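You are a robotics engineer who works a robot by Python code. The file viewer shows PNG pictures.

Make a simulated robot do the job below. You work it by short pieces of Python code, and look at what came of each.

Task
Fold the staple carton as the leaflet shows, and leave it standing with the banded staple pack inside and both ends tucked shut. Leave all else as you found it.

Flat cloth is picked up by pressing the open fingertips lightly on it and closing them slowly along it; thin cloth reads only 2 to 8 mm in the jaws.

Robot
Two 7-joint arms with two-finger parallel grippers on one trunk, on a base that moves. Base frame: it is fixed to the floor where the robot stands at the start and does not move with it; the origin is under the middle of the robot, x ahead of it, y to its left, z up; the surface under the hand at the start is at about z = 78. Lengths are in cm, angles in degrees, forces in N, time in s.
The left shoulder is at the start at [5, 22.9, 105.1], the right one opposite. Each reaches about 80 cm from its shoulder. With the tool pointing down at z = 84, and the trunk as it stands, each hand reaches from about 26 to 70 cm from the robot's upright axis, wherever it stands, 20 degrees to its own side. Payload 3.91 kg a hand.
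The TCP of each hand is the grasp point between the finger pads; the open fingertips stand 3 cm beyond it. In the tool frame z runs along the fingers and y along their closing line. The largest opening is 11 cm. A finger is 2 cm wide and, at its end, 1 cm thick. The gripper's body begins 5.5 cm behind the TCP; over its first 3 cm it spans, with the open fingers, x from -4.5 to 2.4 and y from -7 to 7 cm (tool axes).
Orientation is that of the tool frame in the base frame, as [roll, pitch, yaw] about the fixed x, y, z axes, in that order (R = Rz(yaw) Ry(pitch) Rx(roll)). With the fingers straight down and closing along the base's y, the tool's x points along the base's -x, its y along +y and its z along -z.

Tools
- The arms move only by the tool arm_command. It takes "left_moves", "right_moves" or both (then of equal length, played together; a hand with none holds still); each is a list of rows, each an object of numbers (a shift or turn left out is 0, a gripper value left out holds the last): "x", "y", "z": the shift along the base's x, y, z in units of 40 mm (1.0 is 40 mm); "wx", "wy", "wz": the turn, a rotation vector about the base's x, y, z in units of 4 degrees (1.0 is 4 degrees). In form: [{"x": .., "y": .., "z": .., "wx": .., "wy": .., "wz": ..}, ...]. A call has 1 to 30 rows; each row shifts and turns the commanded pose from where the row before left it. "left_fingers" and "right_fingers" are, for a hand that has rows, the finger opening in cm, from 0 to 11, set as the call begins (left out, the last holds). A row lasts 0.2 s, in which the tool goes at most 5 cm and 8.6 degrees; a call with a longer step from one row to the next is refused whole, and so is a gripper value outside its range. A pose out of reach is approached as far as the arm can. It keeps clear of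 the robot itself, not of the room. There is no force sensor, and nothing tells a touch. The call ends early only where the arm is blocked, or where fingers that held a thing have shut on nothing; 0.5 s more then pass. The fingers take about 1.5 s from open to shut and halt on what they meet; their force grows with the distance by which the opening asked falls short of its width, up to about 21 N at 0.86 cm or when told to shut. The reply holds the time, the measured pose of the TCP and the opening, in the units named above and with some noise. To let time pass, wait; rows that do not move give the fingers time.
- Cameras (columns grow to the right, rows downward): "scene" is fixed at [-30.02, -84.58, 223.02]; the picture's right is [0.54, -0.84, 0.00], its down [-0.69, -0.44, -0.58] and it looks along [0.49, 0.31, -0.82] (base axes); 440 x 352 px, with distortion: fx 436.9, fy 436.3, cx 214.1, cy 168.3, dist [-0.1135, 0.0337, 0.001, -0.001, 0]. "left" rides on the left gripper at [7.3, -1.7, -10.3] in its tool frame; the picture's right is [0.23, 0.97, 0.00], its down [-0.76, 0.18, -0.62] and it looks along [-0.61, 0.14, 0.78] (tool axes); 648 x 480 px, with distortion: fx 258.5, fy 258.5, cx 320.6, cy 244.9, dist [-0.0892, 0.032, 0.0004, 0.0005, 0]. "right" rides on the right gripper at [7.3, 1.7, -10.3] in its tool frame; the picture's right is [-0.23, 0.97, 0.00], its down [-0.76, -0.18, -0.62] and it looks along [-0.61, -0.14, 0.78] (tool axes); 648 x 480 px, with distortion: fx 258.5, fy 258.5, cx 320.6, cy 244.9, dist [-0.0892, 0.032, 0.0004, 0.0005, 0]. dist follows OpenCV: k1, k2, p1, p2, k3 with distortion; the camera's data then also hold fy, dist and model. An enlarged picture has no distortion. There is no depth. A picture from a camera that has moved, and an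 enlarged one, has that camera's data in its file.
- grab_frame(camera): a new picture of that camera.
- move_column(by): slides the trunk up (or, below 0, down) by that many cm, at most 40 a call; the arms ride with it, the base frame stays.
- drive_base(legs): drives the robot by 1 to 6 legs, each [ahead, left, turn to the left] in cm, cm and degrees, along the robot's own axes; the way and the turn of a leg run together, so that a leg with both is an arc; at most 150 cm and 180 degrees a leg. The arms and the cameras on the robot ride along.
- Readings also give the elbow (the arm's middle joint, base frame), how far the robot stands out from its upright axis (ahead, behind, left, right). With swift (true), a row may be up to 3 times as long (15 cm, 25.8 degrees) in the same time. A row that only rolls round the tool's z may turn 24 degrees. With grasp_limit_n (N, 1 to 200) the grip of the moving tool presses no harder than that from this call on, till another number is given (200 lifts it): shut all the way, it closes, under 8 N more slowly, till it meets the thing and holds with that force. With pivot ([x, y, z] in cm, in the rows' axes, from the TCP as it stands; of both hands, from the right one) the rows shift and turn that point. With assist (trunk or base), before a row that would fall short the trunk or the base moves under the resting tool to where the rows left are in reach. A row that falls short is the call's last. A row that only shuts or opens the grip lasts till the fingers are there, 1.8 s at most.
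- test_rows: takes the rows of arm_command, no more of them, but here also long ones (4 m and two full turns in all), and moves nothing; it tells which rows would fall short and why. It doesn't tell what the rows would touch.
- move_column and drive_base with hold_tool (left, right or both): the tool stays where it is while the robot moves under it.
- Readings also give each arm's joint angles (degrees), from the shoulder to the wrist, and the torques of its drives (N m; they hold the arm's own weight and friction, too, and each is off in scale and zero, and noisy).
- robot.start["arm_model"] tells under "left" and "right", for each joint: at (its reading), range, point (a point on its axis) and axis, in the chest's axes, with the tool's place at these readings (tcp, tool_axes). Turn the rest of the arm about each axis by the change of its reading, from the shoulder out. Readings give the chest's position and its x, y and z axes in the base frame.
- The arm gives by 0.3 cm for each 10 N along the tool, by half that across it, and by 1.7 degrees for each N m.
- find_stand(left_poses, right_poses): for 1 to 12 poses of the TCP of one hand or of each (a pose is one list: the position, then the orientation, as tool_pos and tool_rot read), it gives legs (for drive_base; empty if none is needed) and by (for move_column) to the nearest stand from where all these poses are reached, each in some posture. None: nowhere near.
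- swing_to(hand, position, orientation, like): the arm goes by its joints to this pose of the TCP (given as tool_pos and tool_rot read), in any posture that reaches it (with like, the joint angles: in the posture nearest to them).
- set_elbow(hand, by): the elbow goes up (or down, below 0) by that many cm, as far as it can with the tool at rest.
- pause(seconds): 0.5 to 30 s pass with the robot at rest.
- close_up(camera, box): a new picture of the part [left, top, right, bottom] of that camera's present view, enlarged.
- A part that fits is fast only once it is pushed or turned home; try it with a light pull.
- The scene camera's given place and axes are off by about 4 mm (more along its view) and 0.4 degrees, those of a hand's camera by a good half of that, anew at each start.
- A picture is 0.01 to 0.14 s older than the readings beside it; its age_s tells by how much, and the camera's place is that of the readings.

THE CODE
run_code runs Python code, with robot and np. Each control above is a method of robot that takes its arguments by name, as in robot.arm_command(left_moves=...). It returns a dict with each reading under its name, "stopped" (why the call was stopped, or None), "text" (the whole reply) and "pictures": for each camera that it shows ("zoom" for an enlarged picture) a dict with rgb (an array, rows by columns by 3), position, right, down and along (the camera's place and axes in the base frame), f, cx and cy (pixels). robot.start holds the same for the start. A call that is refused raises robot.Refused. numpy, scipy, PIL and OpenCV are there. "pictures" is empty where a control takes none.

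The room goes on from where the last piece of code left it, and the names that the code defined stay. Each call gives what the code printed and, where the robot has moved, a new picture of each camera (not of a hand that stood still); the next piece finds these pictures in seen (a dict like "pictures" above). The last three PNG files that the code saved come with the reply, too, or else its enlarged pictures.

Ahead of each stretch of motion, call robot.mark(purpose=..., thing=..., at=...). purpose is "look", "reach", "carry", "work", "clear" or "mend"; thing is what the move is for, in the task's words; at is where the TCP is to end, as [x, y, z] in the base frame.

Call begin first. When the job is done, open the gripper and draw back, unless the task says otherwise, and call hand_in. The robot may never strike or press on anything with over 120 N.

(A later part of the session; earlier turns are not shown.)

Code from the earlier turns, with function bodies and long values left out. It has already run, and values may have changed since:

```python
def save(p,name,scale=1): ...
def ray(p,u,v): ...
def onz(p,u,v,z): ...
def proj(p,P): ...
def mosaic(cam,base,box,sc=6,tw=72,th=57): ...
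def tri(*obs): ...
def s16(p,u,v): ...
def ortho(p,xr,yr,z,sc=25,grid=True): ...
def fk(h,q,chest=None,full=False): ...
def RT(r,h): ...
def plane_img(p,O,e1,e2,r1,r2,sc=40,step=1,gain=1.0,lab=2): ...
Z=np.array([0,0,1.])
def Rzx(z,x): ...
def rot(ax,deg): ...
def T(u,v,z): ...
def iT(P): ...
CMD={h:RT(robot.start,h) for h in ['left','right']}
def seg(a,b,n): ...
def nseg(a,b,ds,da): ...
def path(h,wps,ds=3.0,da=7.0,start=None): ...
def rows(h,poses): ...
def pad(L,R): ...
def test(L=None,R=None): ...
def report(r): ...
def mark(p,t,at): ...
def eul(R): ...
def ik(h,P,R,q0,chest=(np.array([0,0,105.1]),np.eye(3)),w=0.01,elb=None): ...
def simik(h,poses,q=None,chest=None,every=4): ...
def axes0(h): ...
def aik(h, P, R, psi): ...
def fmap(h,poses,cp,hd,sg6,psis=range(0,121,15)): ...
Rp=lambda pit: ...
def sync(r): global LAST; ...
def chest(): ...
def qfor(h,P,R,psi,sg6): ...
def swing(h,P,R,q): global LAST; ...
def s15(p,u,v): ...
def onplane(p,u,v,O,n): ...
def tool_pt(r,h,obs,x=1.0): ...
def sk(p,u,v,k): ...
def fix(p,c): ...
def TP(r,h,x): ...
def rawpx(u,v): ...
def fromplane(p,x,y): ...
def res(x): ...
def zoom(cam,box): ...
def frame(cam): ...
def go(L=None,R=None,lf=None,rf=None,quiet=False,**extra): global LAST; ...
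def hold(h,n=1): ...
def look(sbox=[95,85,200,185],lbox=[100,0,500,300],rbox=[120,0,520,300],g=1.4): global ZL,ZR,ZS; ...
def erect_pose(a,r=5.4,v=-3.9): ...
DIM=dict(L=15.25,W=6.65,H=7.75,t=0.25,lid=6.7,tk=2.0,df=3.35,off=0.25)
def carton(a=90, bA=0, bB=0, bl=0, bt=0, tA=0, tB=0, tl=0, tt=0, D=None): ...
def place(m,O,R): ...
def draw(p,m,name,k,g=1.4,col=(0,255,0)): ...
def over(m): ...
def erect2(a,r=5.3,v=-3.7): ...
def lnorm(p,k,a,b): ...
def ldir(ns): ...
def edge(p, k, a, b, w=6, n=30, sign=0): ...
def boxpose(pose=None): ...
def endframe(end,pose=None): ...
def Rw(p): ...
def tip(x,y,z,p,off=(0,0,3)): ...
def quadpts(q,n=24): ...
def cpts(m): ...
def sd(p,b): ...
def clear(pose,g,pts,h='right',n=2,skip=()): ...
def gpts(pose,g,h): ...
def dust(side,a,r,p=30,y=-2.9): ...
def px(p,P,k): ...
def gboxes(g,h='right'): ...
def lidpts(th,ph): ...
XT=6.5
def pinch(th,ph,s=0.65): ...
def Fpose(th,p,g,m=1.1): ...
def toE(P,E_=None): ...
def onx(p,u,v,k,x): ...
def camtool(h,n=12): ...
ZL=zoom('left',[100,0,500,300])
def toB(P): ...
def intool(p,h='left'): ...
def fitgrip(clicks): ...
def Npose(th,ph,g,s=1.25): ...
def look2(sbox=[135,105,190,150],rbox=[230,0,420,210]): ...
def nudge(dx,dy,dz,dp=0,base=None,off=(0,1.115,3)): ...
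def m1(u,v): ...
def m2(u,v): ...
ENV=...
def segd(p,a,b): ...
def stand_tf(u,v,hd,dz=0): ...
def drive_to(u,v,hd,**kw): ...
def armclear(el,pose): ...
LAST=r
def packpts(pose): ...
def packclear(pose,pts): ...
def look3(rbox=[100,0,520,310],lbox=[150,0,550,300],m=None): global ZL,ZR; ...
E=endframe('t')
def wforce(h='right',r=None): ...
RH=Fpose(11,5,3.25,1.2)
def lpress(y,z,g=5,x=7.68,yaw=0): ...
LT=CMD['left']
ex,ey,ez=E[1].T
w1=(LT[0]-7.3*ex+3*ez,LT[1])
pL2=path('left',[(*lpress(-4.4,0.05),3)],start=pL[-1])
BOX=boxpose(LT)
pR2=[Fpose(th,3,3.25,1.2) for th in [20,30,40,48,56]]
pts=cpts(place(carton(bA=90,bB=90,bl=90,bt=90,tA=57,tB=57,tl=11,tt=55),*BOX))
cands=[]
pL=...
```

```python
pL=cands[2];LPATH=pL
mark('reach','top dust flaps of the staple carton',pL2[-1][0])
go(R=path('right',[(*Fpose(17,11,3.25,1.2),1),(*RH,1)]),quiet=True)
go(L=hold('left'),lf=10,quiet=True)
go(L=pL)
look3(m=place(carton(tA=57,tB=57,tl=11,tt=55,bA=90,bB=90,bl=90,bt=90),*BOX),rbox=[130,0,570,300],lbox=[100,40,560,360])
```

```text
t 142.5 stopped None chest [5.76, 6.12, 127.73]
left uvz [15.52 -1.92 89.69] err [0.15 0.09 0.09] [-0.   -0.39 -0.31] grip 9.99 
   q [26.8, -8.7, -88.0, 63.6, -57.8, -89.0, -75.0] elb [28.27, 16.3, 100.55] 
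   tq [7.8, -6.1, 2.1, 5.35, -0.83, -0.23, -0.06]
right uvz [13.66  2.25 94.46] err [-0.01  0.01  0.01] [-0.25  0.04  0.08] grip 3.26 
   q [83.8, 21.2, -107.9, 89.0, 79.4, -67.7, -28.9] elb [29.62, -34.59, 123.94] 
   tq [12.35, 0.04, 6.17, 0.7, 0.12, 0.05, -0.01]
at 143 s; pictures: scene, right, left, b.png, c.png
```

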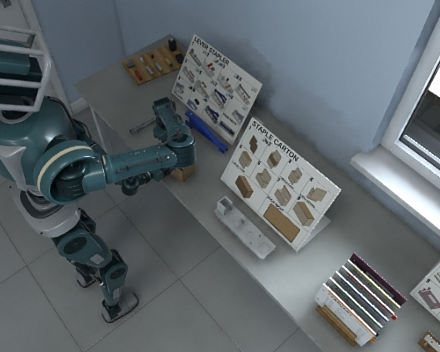

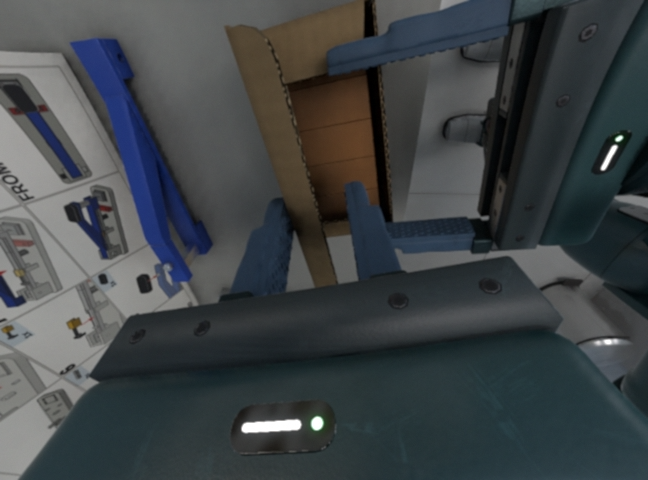

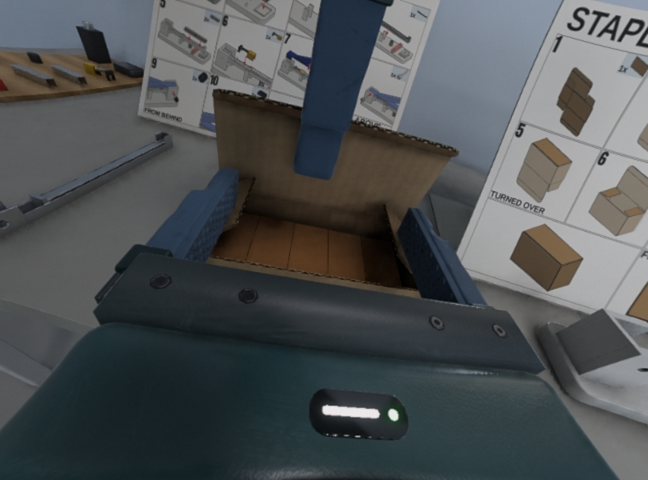

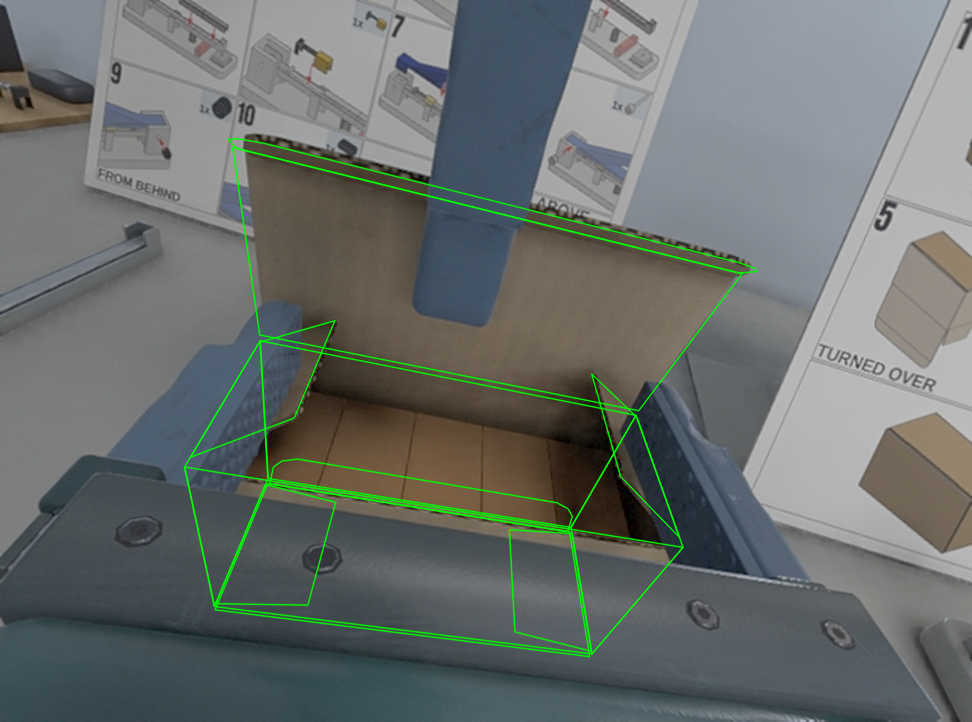

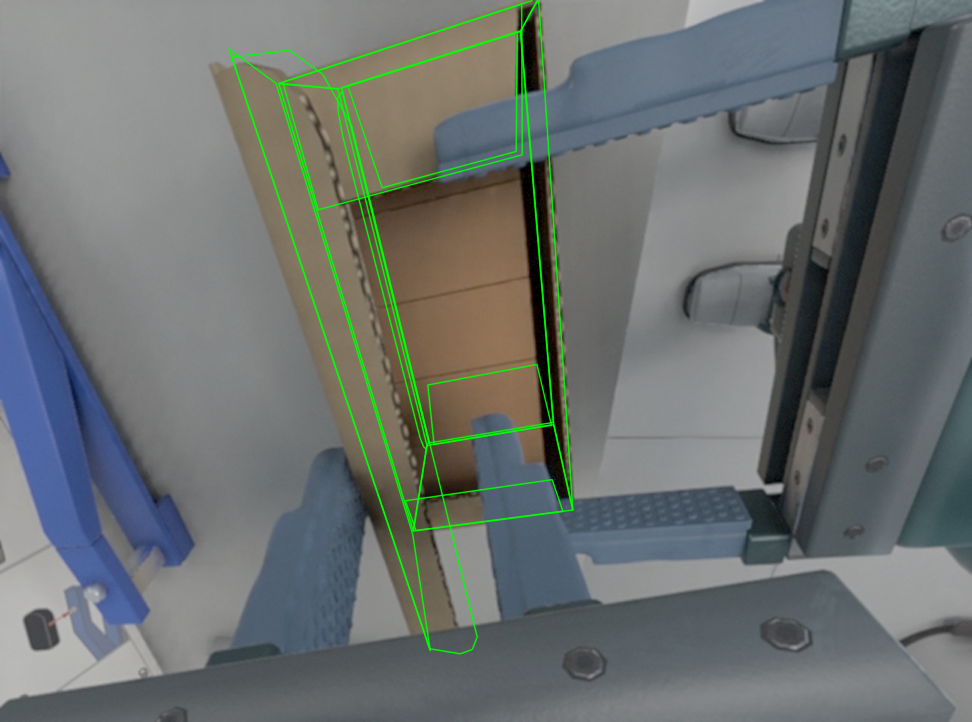

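```python
mark('work','top dust flaps of the staple carton',pL2[-1][0])
go(L=path('left',[(*lpress(-4.4,0.1),3)]));print(wforce('left'))
look3(rbox=[130,0,570,300],lbox=[100,40,560,360]);draw(ZL,{},'a.png',1.5,g=1.7)
mark('work','top lid of the staple carton',pR2[-1][0])
go(R=pR2[:2]);f=wforce();print(f)
assert abs(f[1])<2.5
go(R=pR2[2:]);print(wforce())
look3(m=place(carton(tA=90,tB=90,tl=56,tt=55,bA=90,bB=90,bl=90,bt=90),*BOX),rbox=[130,0,570,300],lbox=[100,40,560,360])
```

```text
t 143.6 stopped None chest [5.74, 6.06, 127.66]
left uvz [15.58 -1.85 87.25] err [ 0.21  0.02 -0.05] [ 0.05 -0.4  -0.42] grip 9.99 
   q [28.9, -10.7, -93.7, 56.7, -53.0, -89.6, -68.6] elb [28.87, 15.23, 101.27] 
   tq [7.28, -6.64, 2.12, 3.85, -0.48, -0.2, 0.02]
right uvz [13.65  2.24 94.47] err [-0.01  0.02  0.02] [-0.17 -0.17 -0.02] grip 3.25 
   q [83.7, 21.2, -107.9, 89.0, 79.4, -67.7, -28.9] elb [29.62, -34.59, 123.94] 
   tq [12.34, -0.55, 6.09, 0.47, 0.0, 0.08, -0.03]
[1.71 0.06]
t 144.5 stopped None chest [5.75, 6.05, 127.66]
left uvz [15.61 -1.86 87.25] err [ 0.19 -0.   -0.05] [ 0.05 -0.3  -0.42] grip 9.99 
   q [28.9, -10.6, -93.7, 56.8, -53.0, -89.6, -68.7] elb [28.85, 15.2, 101.62] 
   tq [6.96, -5.85, 2.0, 4.32, -0.52, -0.32, -0.08]
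right uvz [14.04  0.83 94.06] err [ 0.13 -0.13  0.11] [ 0.02 -0.29 -0.02] grip 3.29 
   q [83.2, 22.1, -108.0, 91.2, 79.9, -68.4, -28.0] elb [29.27, -34.98, 123.79] 
   tq [12.19, -0.08, 5.98, 1.7, 0.4, -0.11, 0.03]
[ 0.48 -2.18]
t 145.3 stopped None chest [5.74, 6.05, 127.66]
left uvz [15.6  -1.88 87.25] err [ 0.18  0.01 -0.05] [ 0.06 -0.3  -0.52] grip 9.99 
   q [28.9, -10.6, -93.7, 56.8, -53.0, -89.6, -68.7] elb [28.85, 15.2, 101.62] 
   tq [7.27, -6.09, 1.88, 4.43, -0.54, -0.3, -0.07]
right uvz [14.25 -1.19 92.43] err [0.01 0.04 0.1 ] [ 0.02 -0.29 -0.02] grip 3.27 
   q [81.5, 23.3, -109.3, 94.5, 76.8, -67.2, -24.8] elb [28.83, -35.45, 122.74] 
   tq [11.2, -0.24, 5.88, 1.53, 0.26, 0.03, 0.05]
[ 0.67 -1.33]
at 145 s; pictures: scene, right, left, a.png, b.png, c.png
```

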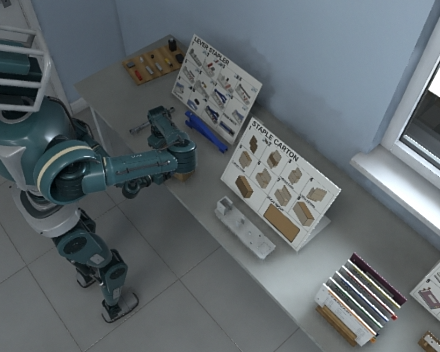

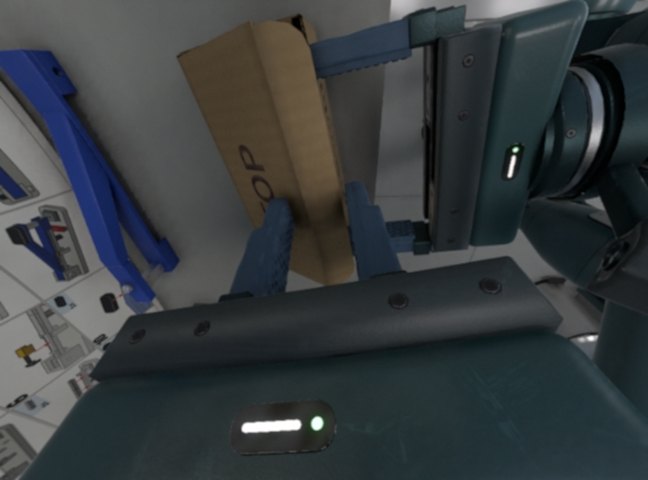

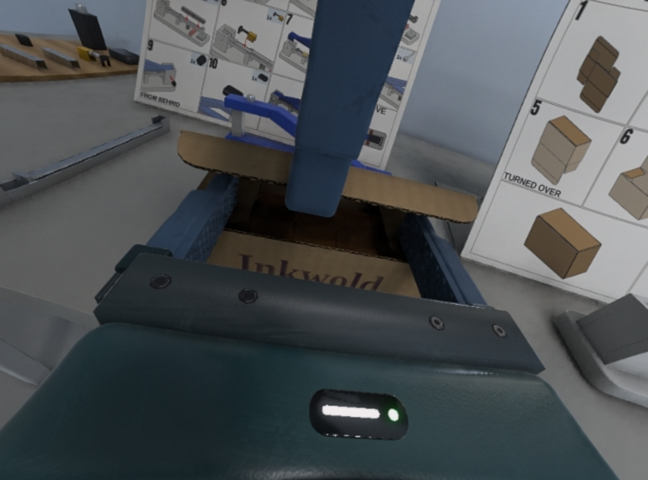

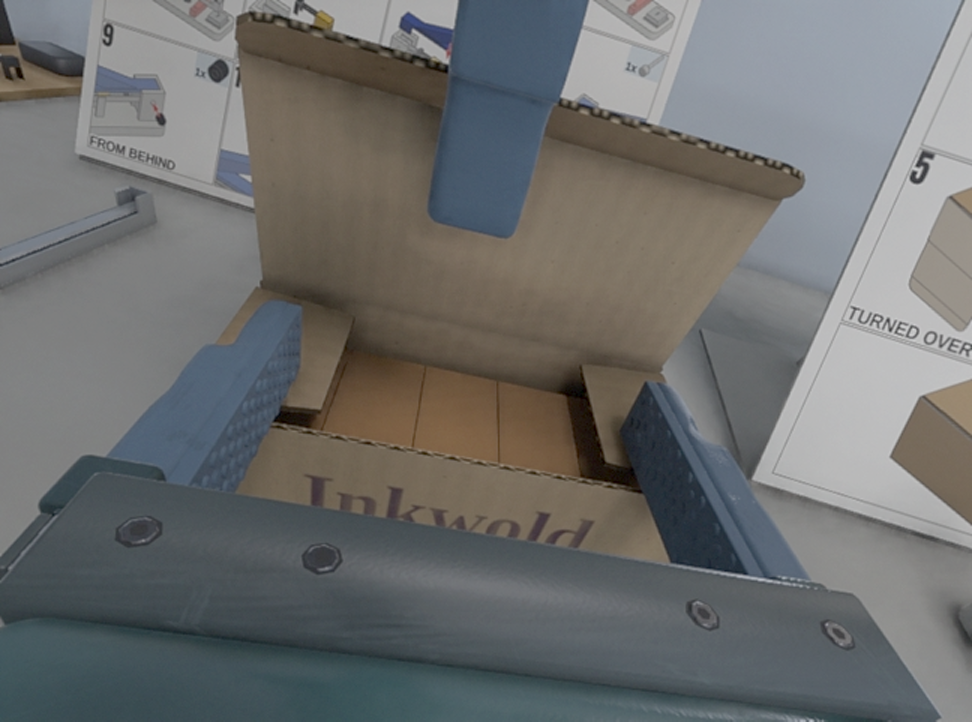

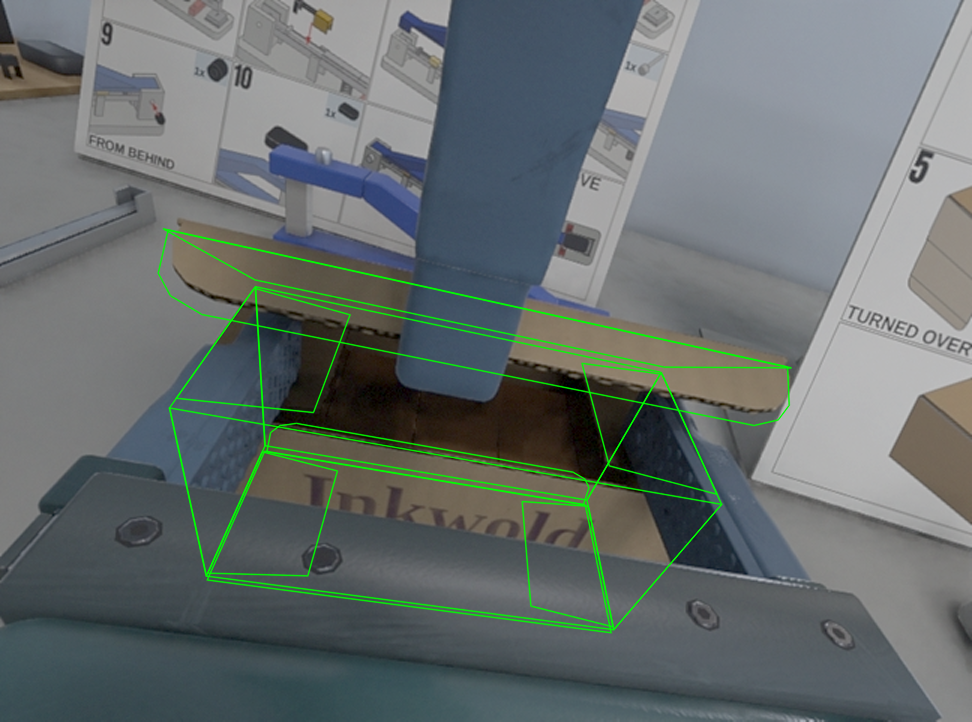

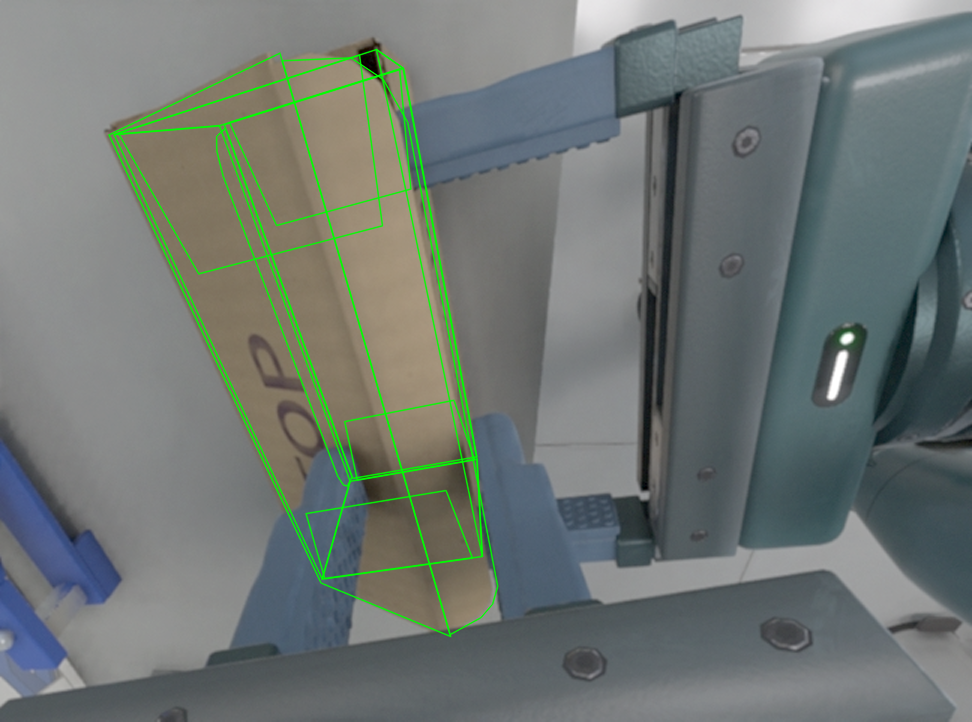

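```python
pts=cpts(place(carton(bA=90,bB=90,bl=90,bt=90,tA=83,tB=83,tl=54,tt=55),*BOX));pts.update(ENV);pts.update(gpts(RT(LAST,'right'),3.25,'right'))
w2=(LT[0]-6.6*ex+1.5*ez,LT[1]);LG=(LT[0]+0.3*ez+0.1*ey,LT[1])
cands=[]
for ws in [[((-10.2,0.2,12,4.5,-15),3),((-9.8,-0.3,20,1.7,-32),3),((-7,-1.5,18,-1.0,-62),4)],
           [((-10.2,0.2,7,4.5,-15),3),((-9.8,-0.3,9,1.7,-32),3),((-7,-1.5,11,-1.0,-62),4)],
           [((-10.5,0.2,15,5.5,-18),3),((-11,-0.3,25,3.2,-40),4),((-7,-1.5,18,-1.0,-65),4)]]:
    pL=path('left',[(*lpress(-4.6,0.65),1),(*lpress(-8.6,0.7),2)]+[(*lpress(*a),n) for a,n in ws]+[(*w2,4),(*LG,3)]);cands.append(pL)
    print(len(pL),[clear(p,10,pts,'left',n=1)[0] for p in pL])
    test(pL)
```

```text
20 [(0.3, 'tB', 'tip+'), (0.49, 'tB', 'tip+'), (1.31, 'tt', 'tip+'), (1.39, 'tt', 'tip-'), (1.69, 'tt', 'tip-'), (2.04, 'A', 'tip-'), (1.73, 'A', 'tip-'), (1.91, 'A', 'tip-'), (2.43, 'A', 'tip-'), (2.59, 'A', 'tip-'), (2.69, 'A', 'tip-'), (2.76, 'A', 'tip-'), (2.84, 'A', 'tip-'), (2.29, 'A', 'tip-'), (1.8, 'A', 'tip-'), (1.52, 'A', 'tip-'), (1.3, 'mag', 'wrist'), (1.37, 'mag', 'wrist'), (1.44, 'mag', 'wrist'), (1.16, 'table', 'cam2')]
every row is in reach
20 [(0.3, 'tB', 'tip+'), (0.49, 'tB', 'tip+'), (1.31, 'tt', 'tip+'), (1.44, 'tt', 'tip-'), (1.77, 'tt', 'tip-'), (2.05, 'A', 'tip-'), (1.76, 'A', 'tip-'), (1.97, 'A', 'tip-'), (2.5, 'A', 'tip-'), (2.7, 'A', 'tip-'), (2.85, 'A', 'tip-'), (2.96, 'A', 'tip-'), (3.05, 'A', 'tip-'), (2.45, 'A', 'tip-'), (1.9, 'A', 'tip-'), (1.56, 'A', 'tip-'), (1.3, 'mag', 'wrist'), (1.37, 'mag', 'wrist'), (1.44, 'mag', 'wrist'), (1.16, 'table', 'cam2')]
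every row is in reach
21 [(0.3, 'tB', 'tip+'), (0.49, 'tB', 'tip+'), (1.31, 'tt', 'tip+'), (1.33, 'tt', 'tip-'), (1.51, 'tt', 'tip-'), (1.77, 'A', 'tip-'), (1.39, 'A', 'tip-'), (1.14, 'A', 'tip-'), (0.97, 'A', 'tip-'), (0.87, 'A', 'tip-'), (1.04, 'A', 'tip-'), (1.54, 'tA', 'tip-'), (2.05, 'A', 'tip-'), (2.59, 'A', 'tip-'), (2.11, 'A', 'tip-'), (1.68, 'A', 'tip-'), (1.47, 'A', 'tip-'), (1.3, 'mag', 'wrist'), (1.37, 'mag', 'wrist'), (1.44, 'mag', 'wrist'), (1.16, 'table', 'cam2')]
every row is in reach
at 145 s; pictures: scene
```

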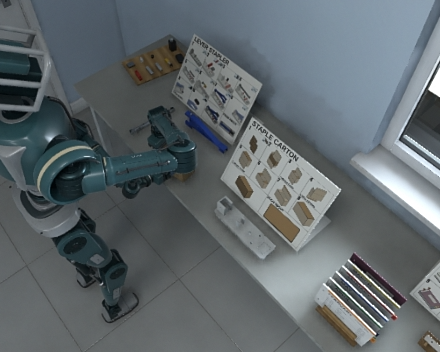

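```python
w2=(LT[0]-6.6*ex+2.4*ez,LT[1]);LG=(LT[0]+0.7*ez+0.1*ey,LT[1])
ws=[((-10.2,0.2,12,4.5,-15),3),((-9.8,-0.3,20,1.7,-32),3),((-7,-1.3,18,-1.0,-62),4)]
pL=path('left',[(*lpress(-4.5,0.7),1),(*lpress(-8.6,0.75),2)]+[(*lpress(*a),n) for a,n in ws]+[(*w2,4),(*LG,3)])
mark('clear','top dust flaps of the staple carton',pL[2][0])
go(L=pL[:3]);f=wforce();print(f)
assert 0.3<abs(f[1])<4
mark('reach','staple carton',LG[0])
go(L=pL[3:-3]);print(wforce())
look3(m=place(carton(tA=83,tB=83,tl=54,tt=55,bA=90,bB=90,bl=90,bt=90),*BOX),rbox=[130,0,570,300],lbox=[150,0,550,300])
```

```text
t 146.4 stopped None chest [5.85, 5.99, 127.61]
left uvz [16.34 -6.09 87.81] err [ 0.1   0.03 -0.15] [-0.07 -0.19  0.09] grip 9.99 
   q [29.2, -10.9, -100.7, 62.2, -48.9, -97.9, -69.1] elb [28.7, 15.01, 101.5] 
   tq [6.67, -7.28, 2.77, 4.16, -0.77, -0.35, -0.01]
right uvz [14.2  -0.91 92.42] err [0.29 0.01 0.09] [ 0.02 -0.29 -0.02] grip 3.27 
   q [81.7, 23.3, -109.2, 94.5, 77.0, -67.3, -24.8] elb [28.83, -35.45, 122.74] 
   tq [10.87, -0.71, 5.77, 1.13, 0.22, 0.08, -0.01]
[ 0.79 -1.05]
t 149.7 stopped None chest [5.72, 6.11, 127.75]
left uvz [ 3.37 -0.4  84.55] err [-0.    0.13 -0.04] [-0.03  0.19 -0.18] grip 9.99 
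   q [63.7, 24.1, -131.7, 65.3, -130.5, -48.4, 18.6] elb [44.47, 30.42, 113.97] 
   tq [12.2, 0.34, 4.04, 0.23, 0.3, -0.82, -0.05]
right uvz [14.18 -0.98 92.24] err [ 0.23  0.05 -0.09] [-0.06 -0.08 -0.02] grip 3.28 
   q [81.5, 23.2, -109.2, 94.4, 76.9, -67.2, -24.8] elb [29.0, -35.28, 122.88] 
   tq [10.8, -0.44, 5.31, 1.04, 0.15, 0.01, -0.02]
[ 0.37 -0.86]
at 150 s; pictures: scene, left, b.png, c.png
```

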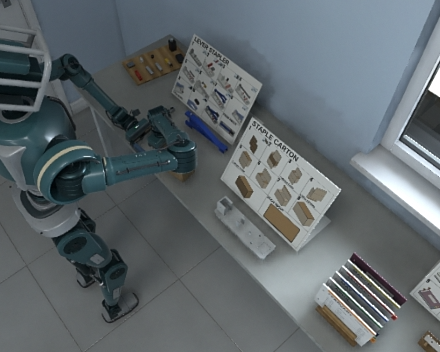

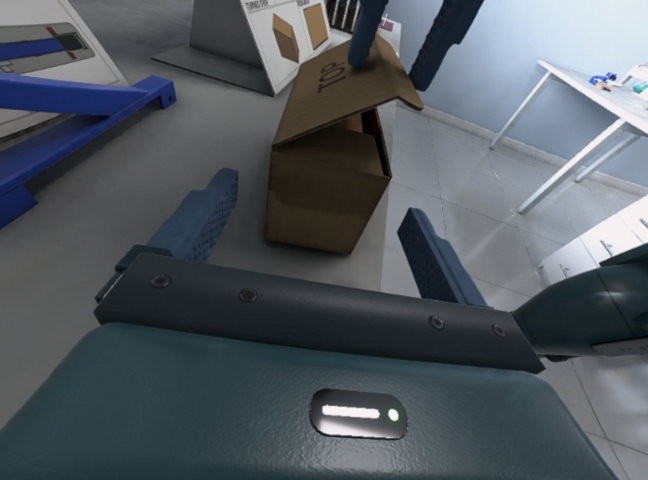

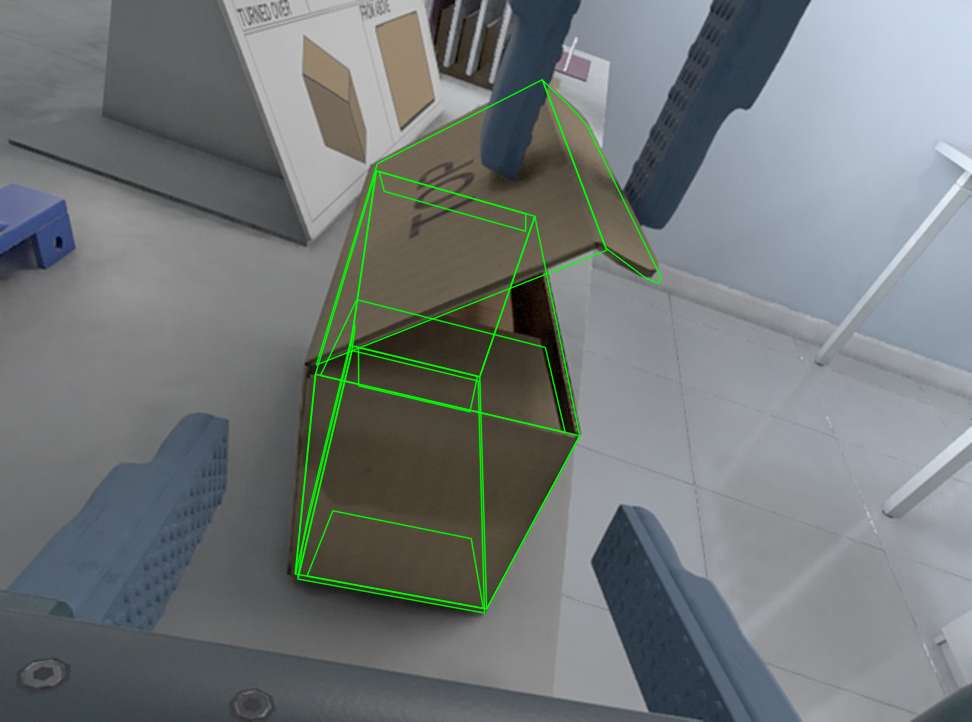

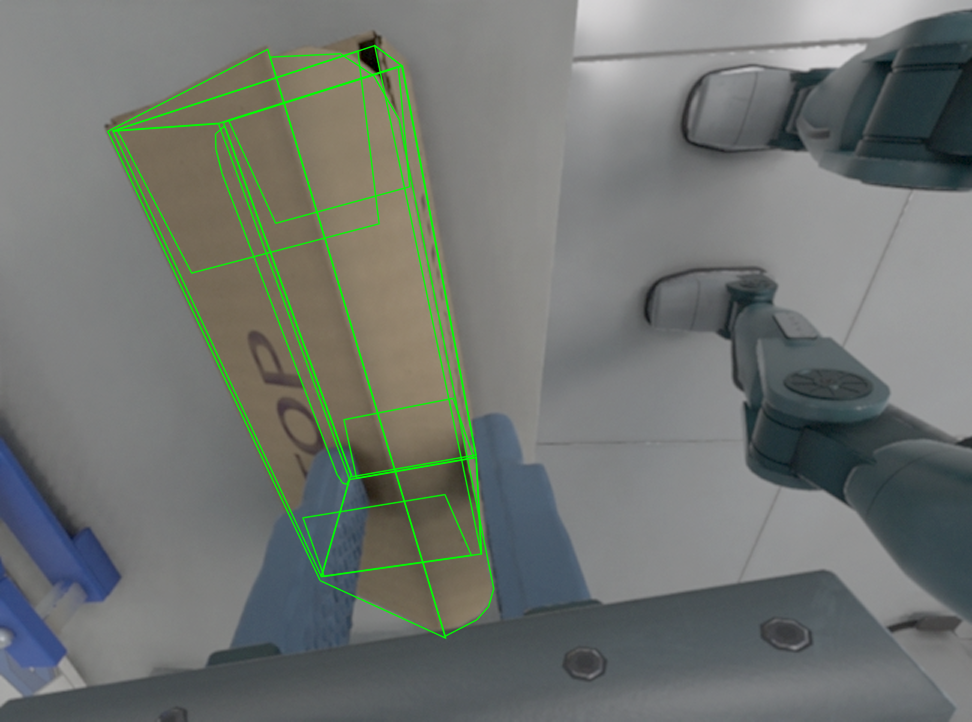

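```python
go(L=pL[-3:],lf=8.8,quiet=True)
assert np.linalg.norm(RT(LAST,'left')[0]-CMD['left'][0])<0.45
go(L=hold('left'),lf=0,grasp_limit_n=200)
mark('work','top lid of the staple carton',Fpose(90,20,2.2)[0])
go(R=[Fpose(63,5,3.25,1.35)],quiet=True);f=wforce();print(f)
assert abs(f[1])<3
go(R=[Fpose(69,6,2.25,1.05)]*2,rf=2.2);print(wforce())
LREF=RT(LAST,'left')
look3(m=place(carton(tA=87,tB=87,tl=69,tt=55),*BOX),rbox=[180,0,520,270],lbox=[200,30,520,270])
```

```text
t 151.8 stopped None chest [5.78, 5.97, 127.54]
left uvz [10.16  0.89 82.79] err [-0.06 -0.17 -0.11] [-0.12  0.24 -0.48] grip 7.15 
   q [58.6, 13.9, -127.0, 54.3, -132.3, -45.6, 22.4] elb [42.99, 25.07, 110.8] 
   tq [13.55, 0.73, 4.1, -0.97, 0.52, -0.73, -0.02]
right uvz [14.19 -0.99 92.21] err [ 0.21  0.04 -0.12] [ 0.03 -0.19 -0.02] grip 3.26 
   q [81.6, 23.2, -109.2, 94.5, 76.9, -67.2, -24.8] elb [29.03, -35.44, 122.72] 
   tq [11.48, -0.15, 5.58, 1.36, 0.24, -0.14, -0.02]
[-0.2  -0.59]
t 153.0 stopped None chest [5.75, 5.98, 127.54]
left uvz [10.15  0.91 82.78] err [-0.04 -0.16 -0.12] [-0.11  0.32 -0.27] grip 7.15 
   q [58.6, 13.8, -127.1, 54.0, -132.4, -45.7, 22.7] elb [42.99, 25.07, 110.8] 
   tq [14.27, 0.55, 3.54, -0.58, 0.32, -0.9, -0.08]
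right uvz [14.19 -1.56 91.5 ] err [0.08 0.16 0.24] [ 0.18 -0.61 -0.02] grip 2.97 
   q [80.7, 24.1, -110.4, 97.1, 71.4, -65.1, -20.8] elb [28.12, -35.61, 122.37] 
   tq [9.69, 0.97, 4.24, 1.14, 0.07, -0.17, 0.05]
[-0.6  -1.06]
at 153 s; pictures: scene, right, left, b.png, c.png
```

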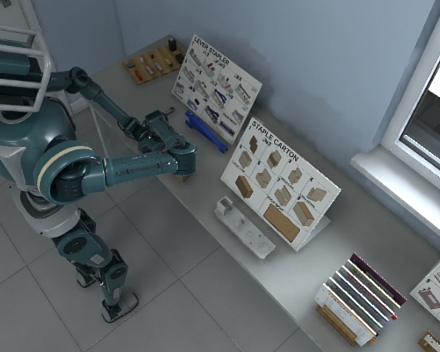

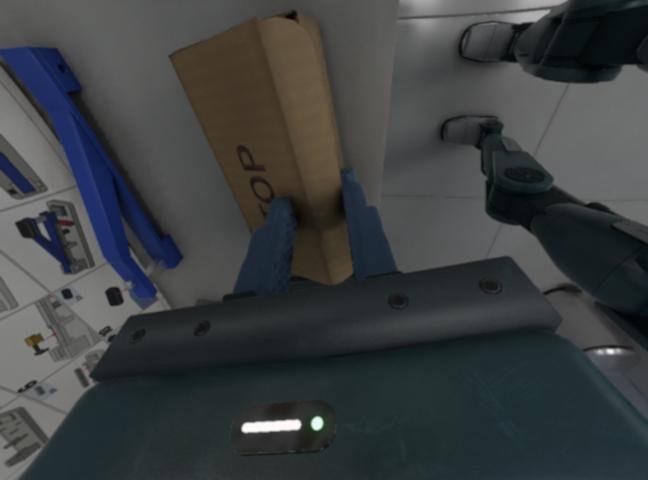

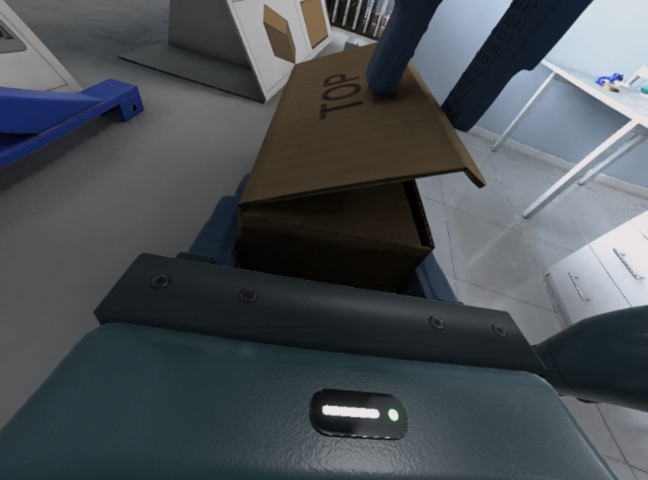

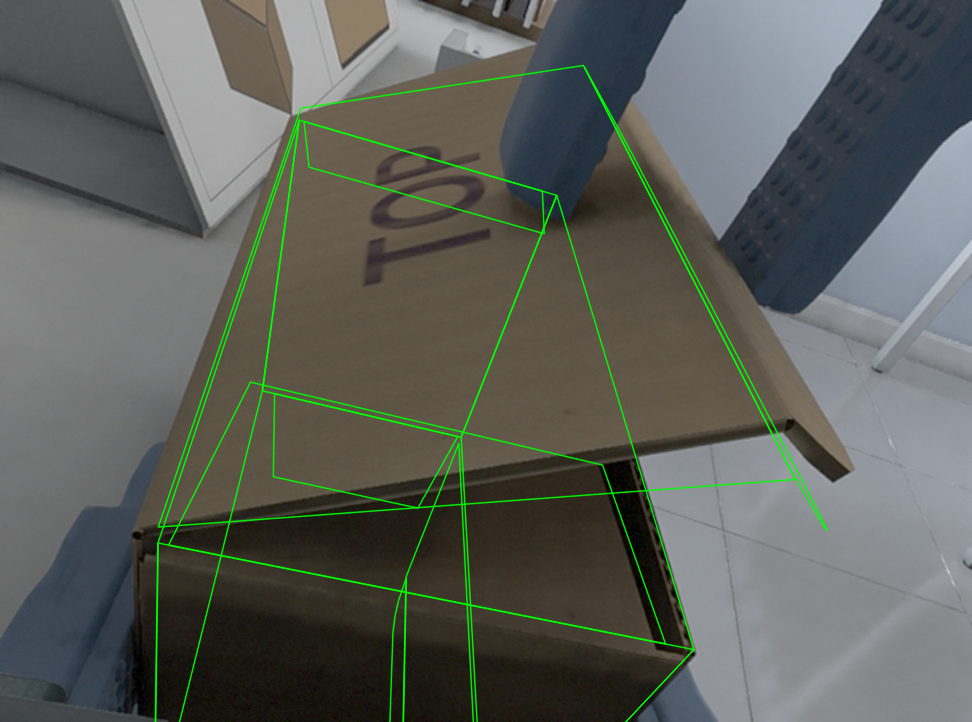

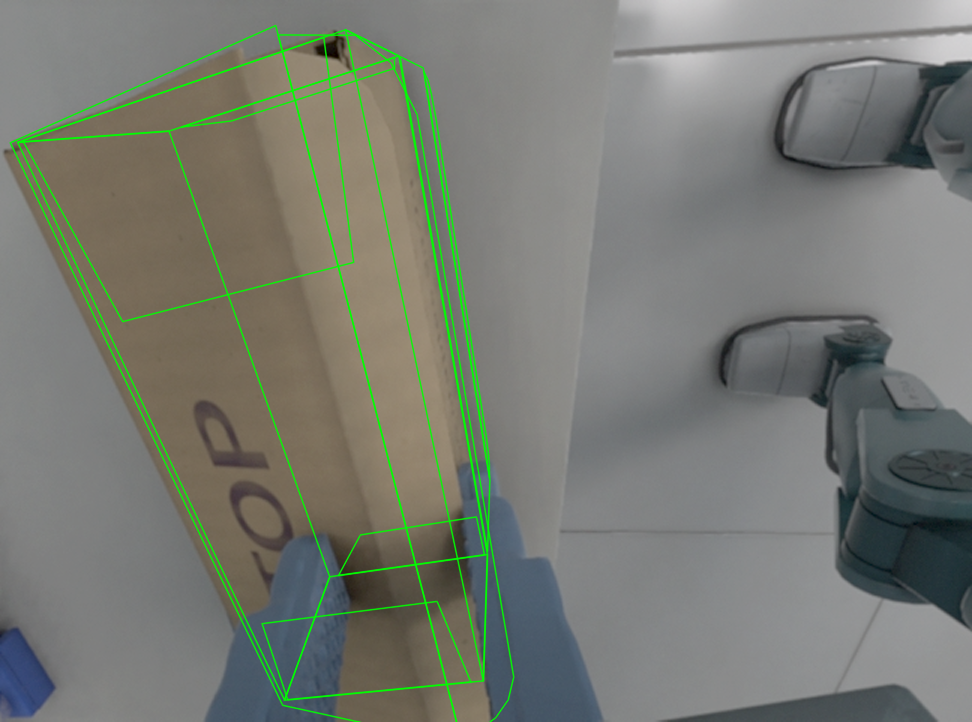

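```python
z=zoom('right',[265,160,385,290]);draw(z,{},'a.png',1.6,g=1.7)
z2=zoom('left',[350,50,510,200]);draw(z2,{},'b.png',1.6,g=1.9)
print('N,F',toE(TP(LAST,'right',[0,1.485,3])),toE(TP(LAST,'right',[0,-1.485,3])))
print('hinge',onx(ZL,139,533,1.5,0.15),'crease',onx(ZL,790,424,1.5,0.15),'tip outer',onx(ZL,854,467,1.5,1.5),onx(ZL,854,467,1.5,0.7),'rim',onx(ZL,684,652,1.5,0.05))
```

```text
N,F [ 6.32 -7.71  2.42] [ 6.32 -4.76  2.76]
hinge [ 0.15  0.15 -0.04] crease [ 0.15 -6.02  3.08] tip outer [ 1.5  -8.14  2.09] [ 0.7  -7.44  2.52] rim [ 0.05 -6.86 -0.17]
at 156 s; pictures: a.png, b.png
```

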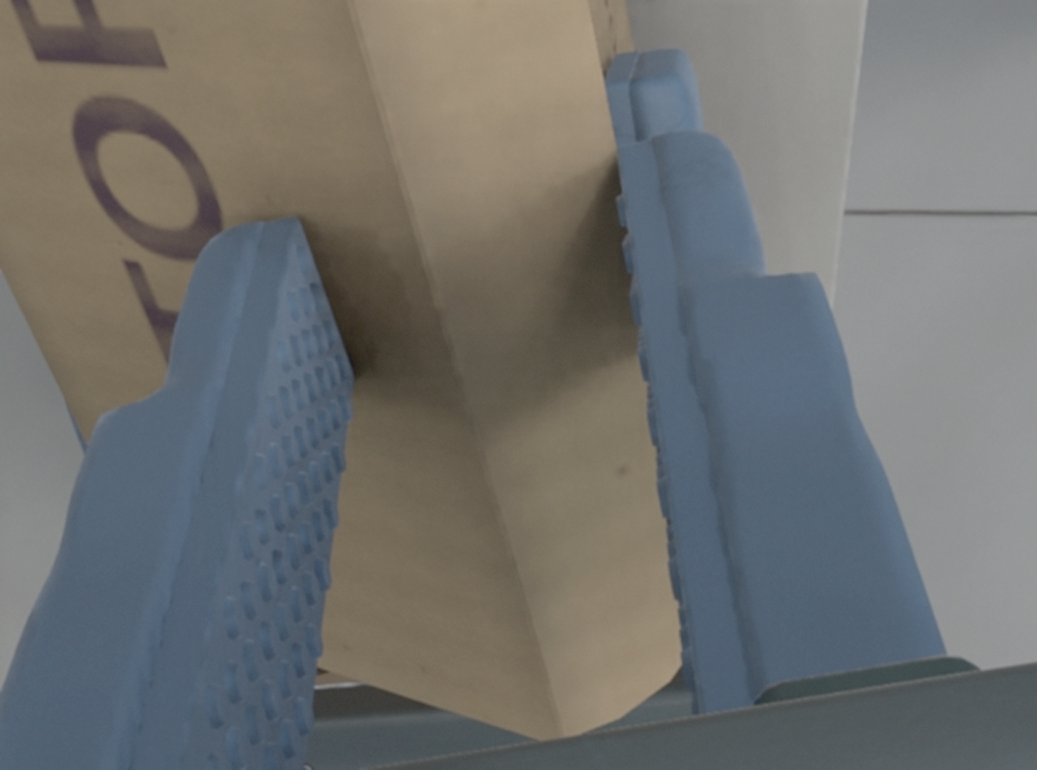

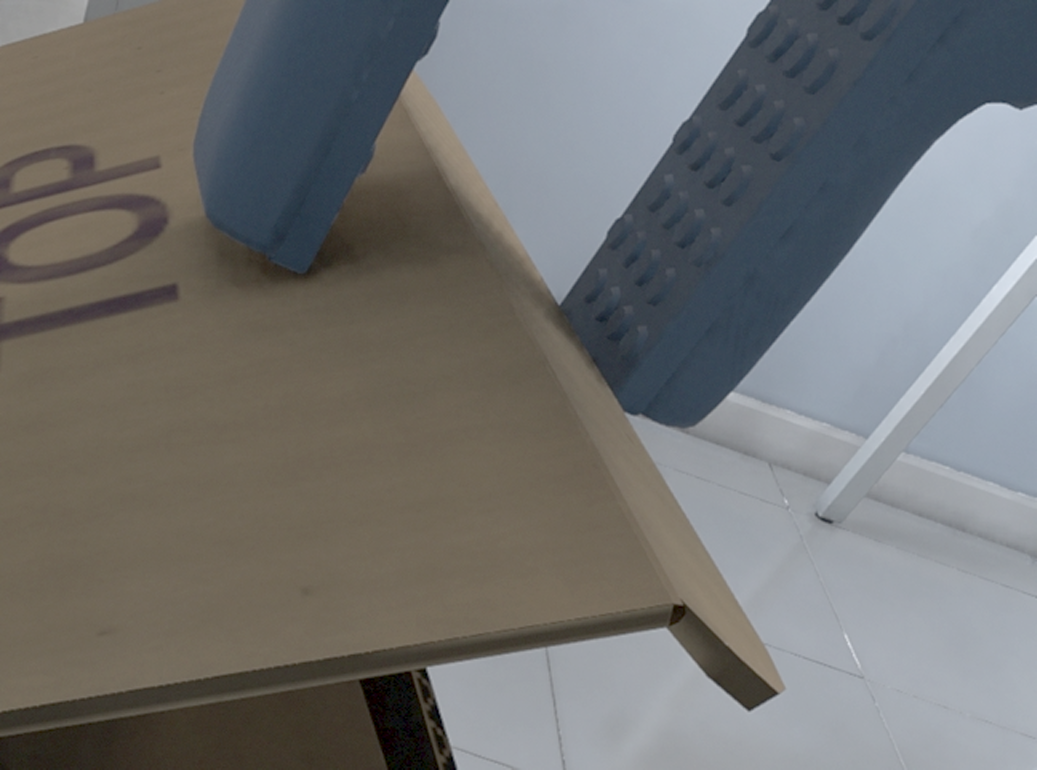

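```python
import inspect
print(DIM, XT)
look3(rbox=[180,0,520,270],lbox=[200,30,520,270])
```

```text
{'L': 15.25, 'W': 6.8, 'H': 7.63, 't': 0.2, 'lid': 6.7, 'tk': 2.0, 'df': 3.35, 'off': 0.25} 6.5
at 158 s; pictures: b.png, c.png
```

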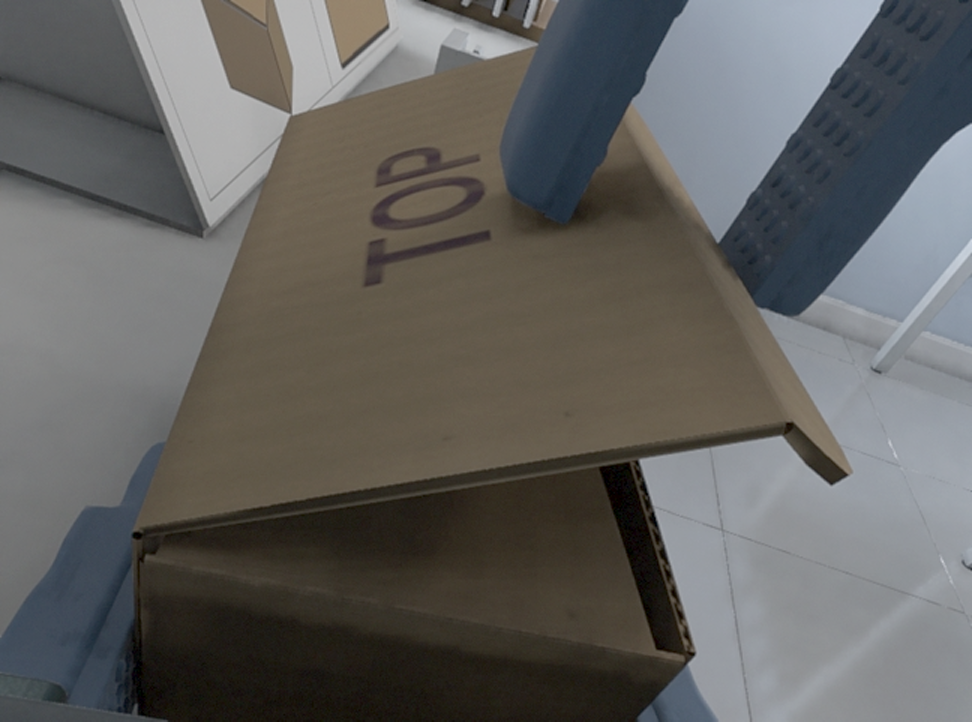

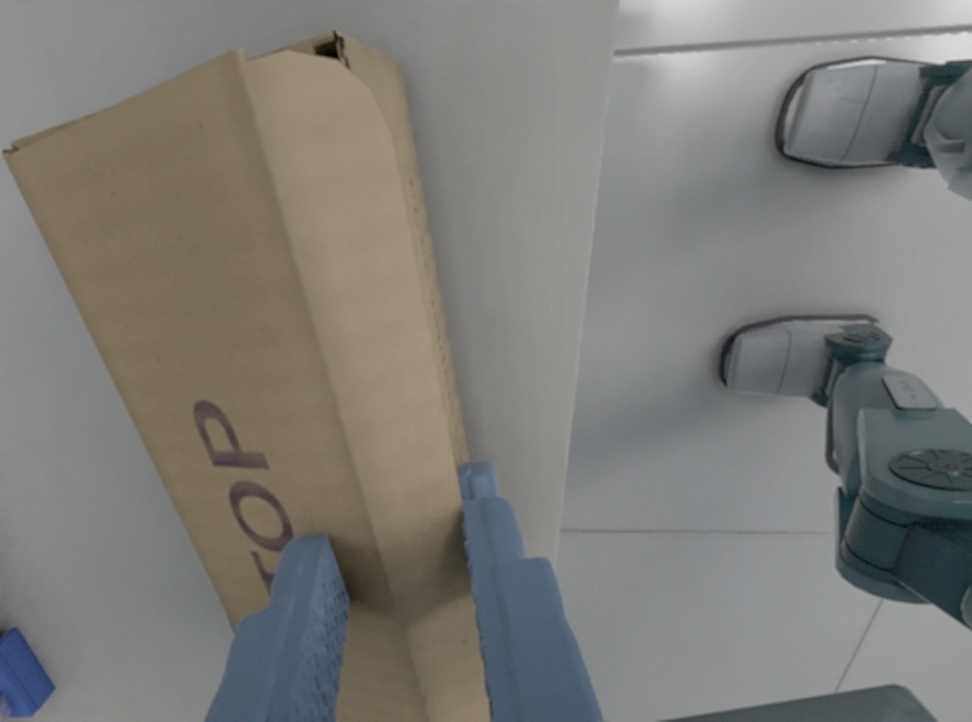

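```python
def fn(pose,g):
    P,R=pose
    return toE(P+R@np.array([0,g/2,3]))[1:].round(2),toE(P+R@np.array([0,-g/2,3]))[1:].round(2),round(np.degrees(np.arctan2((R[:,2]@ey),-(R[:,2]@ez))),1)
print('cmd',fn(CMD['right'],2.97),'meas',fn(RT(LAST,'right'),2.97))
for ph in (45,54,66,78,90,98,104):
    print(ph,fn(Npose(70,ph,2.25),2.25),fn(Npose(66,ph,2.25),2.25))
print(wforce('right'))
```

```text
cmd (array([-7.8 ,  2.19]), array([-4.85,  2.5 ]), np.float64(6.0)) meas (array([-7.71,  2.42]), array([-4.76,  2.76]), np.float64(6.6))
45 (array([-7.21,  2.11]), array([-4.97,  2.27]), np.float64(4.0)) (array([-7.06,  2.61]), array([-4.81,  2.61]), np.float64(0.0))
54 (array([-7.13,  1.93]), array([-4.9 ,  2.25]), np.float64(8.0)) (array([-6.99,  2.43]), array([-4.75,  2.58]), np.float64(4.0))
66 (array([-6.98,  1.72]), array([-4.78,  2.2 ]), np.float64(12.4)) (array([-6.86,  2.2 ]), array([-4.63,  2.53]), np.float64(8.4))
78 (array([-6.79,  1.54]), array([-4.62,  2.14]), np.float64(15.6)) (array([-6.68,  2.01]), array([-4.48,  2.46]), np.float64(11.6))
90 (array([-6.56,  1.4 ]), array([-4.41,  2.07]), np.float64(17.2)) (array([-6.46,  1.86]), array([-4.27,  2.37]), np.float64(13.2))
98 (array([-6.4 ,  1.34]), array([-4.25,  2.01]), np.float64(17.3)) (array([-6.31,  1.78]), array([-4.12,  2.3 ]), np.float64(13.3))
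104 (array([-6.27,  1.31]), array([-4.12,  1.96]), np.float64(16.9)) (array([-6.18,  1.74]), array([-3.99,  2.24]), np.float64(12.9))
[-0.6  -1.06]
at 158 s; pictures: none, as the robot has not moved
```

```python
print('hinge',onx(ZL,140,533,1.5,0).round(2),'crease',onx(ZL,788,428,1.5,0).round(2))
for x in (0.7,1.0,1.4): print('tuck corner',x,onx(ZL,851,472,1.5,x).round(2))
print('tuck edge at N',onx(ZL,755,305,1.5,5.5).round(2),onx(ZL,722,245,1.5,7.2).round(2))
print('N tip corners',onx(ZL,757,307,1.5,5.5).round(2),onx(ZL,798,314,1.5,5.5).round(2))
print('F tip',onx(ZL,567,224,1.5,5.5).round(2),onx(ZL,510,193,1.5,5.7).round(2))
print('rim',onx(ZL,692,655,1.5,-0.1).round(2))
print(toE(ZL['position']).round(2))
z=zoom('left',[340,50,490,160]);draw(z,{},'a.png',1.5,g=1.7)
```

```text
hinge [-0.    0.13  0.11] crease [-0.   -5.9   3.12]
tuck corner 0.7 [ 0.7  -7.43  2.45]
tuck corner 1.0 [ 1.   -7.7   2.29]
tuck corner 1.4 [ 1.4  -8.05  2.07]
tuck edge at N [ 5.5  -8.04  2.16] [ 7.2  -7.85  2.32]
N tip corners [ 5.5  -8.08  2.14] [ 5.5  -8.77  2.19]
F tip [ 5.5  -4.71  2.53] [ 5.7  -3.79  2.65]
rim [-0.1  -6.84 -0.04]
[-6.14 -1.37  6.19]
at 158 s; pictures: a.png
```

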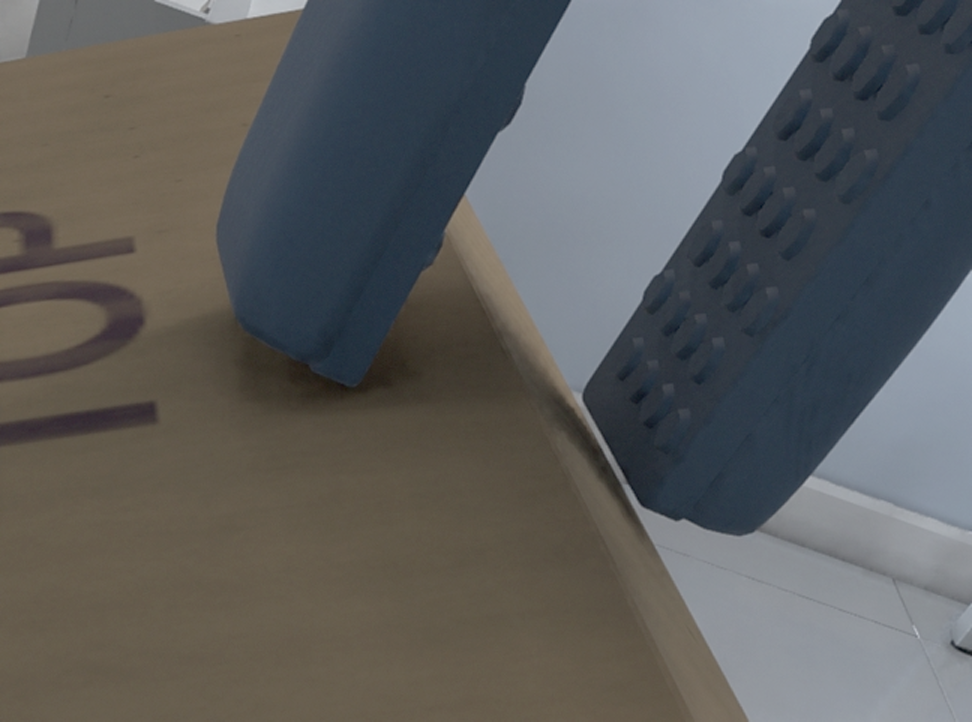

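```python
r=robot.grab_frame(camera='right');print(r['text'][:1500]);print([k for k in r])
```

```text
taken
['stopped', 'text', 'taken', 'pictures']
at 158 s; pictures: none, as the robot has not moved
```

```python
pz=tip(XT,-4.68,2.08,0,off=(0,-1.65,3))
mark('mend','top lid and tuck of the carton',pz[0])
go(R=hold('right',2)+path('right',[(pz[0],pz[1],3)]),rf=3.3)
print(fn(RT(LAST,'right'),LAST['right_opening'] if 'right_opening' in LAST else 3.3),wforce('right'))
look3(rbox=[180,0,520,270],lbox=[200,30,520,270])
```

```text
t 159.9 stopped None chest [5.78, 6.0, 127.78]
left uvz [ 9.99  0.82 82.84] err [-0.08  0.01 -0.06] [-0.11  0.36 -0.36] grip 7.15 
   q [58.6, 13.7, -127.2, 53.9, -132.4, -45.9, 22.8] elb [43.35, 25.21, 110.63] 
   tq [13.65, 0.04, 3.66, -0.19, 0.32, -1.02, -0.12]
right uvz [14.14 -1.21 91.09] err [0.12 0.14 0.08] [ 0.27  0.19 -0.12] grip 3.35 
   q [80.5, 21.8, -110.0, 90.8, 80.4, -67.1, -28.0] elb [29.01, -34.78, 122.19] 
   tq [11.41, -0.03, 5.43, 1.18, -0.03, 0.09, 0.05]
(array([-7.88,  2.16]), array([-4.58,  2.15]), np.float64(-0.2)) [0.29 0.35]
at 160 s; pictures: scene, right, b.png, c.png
```

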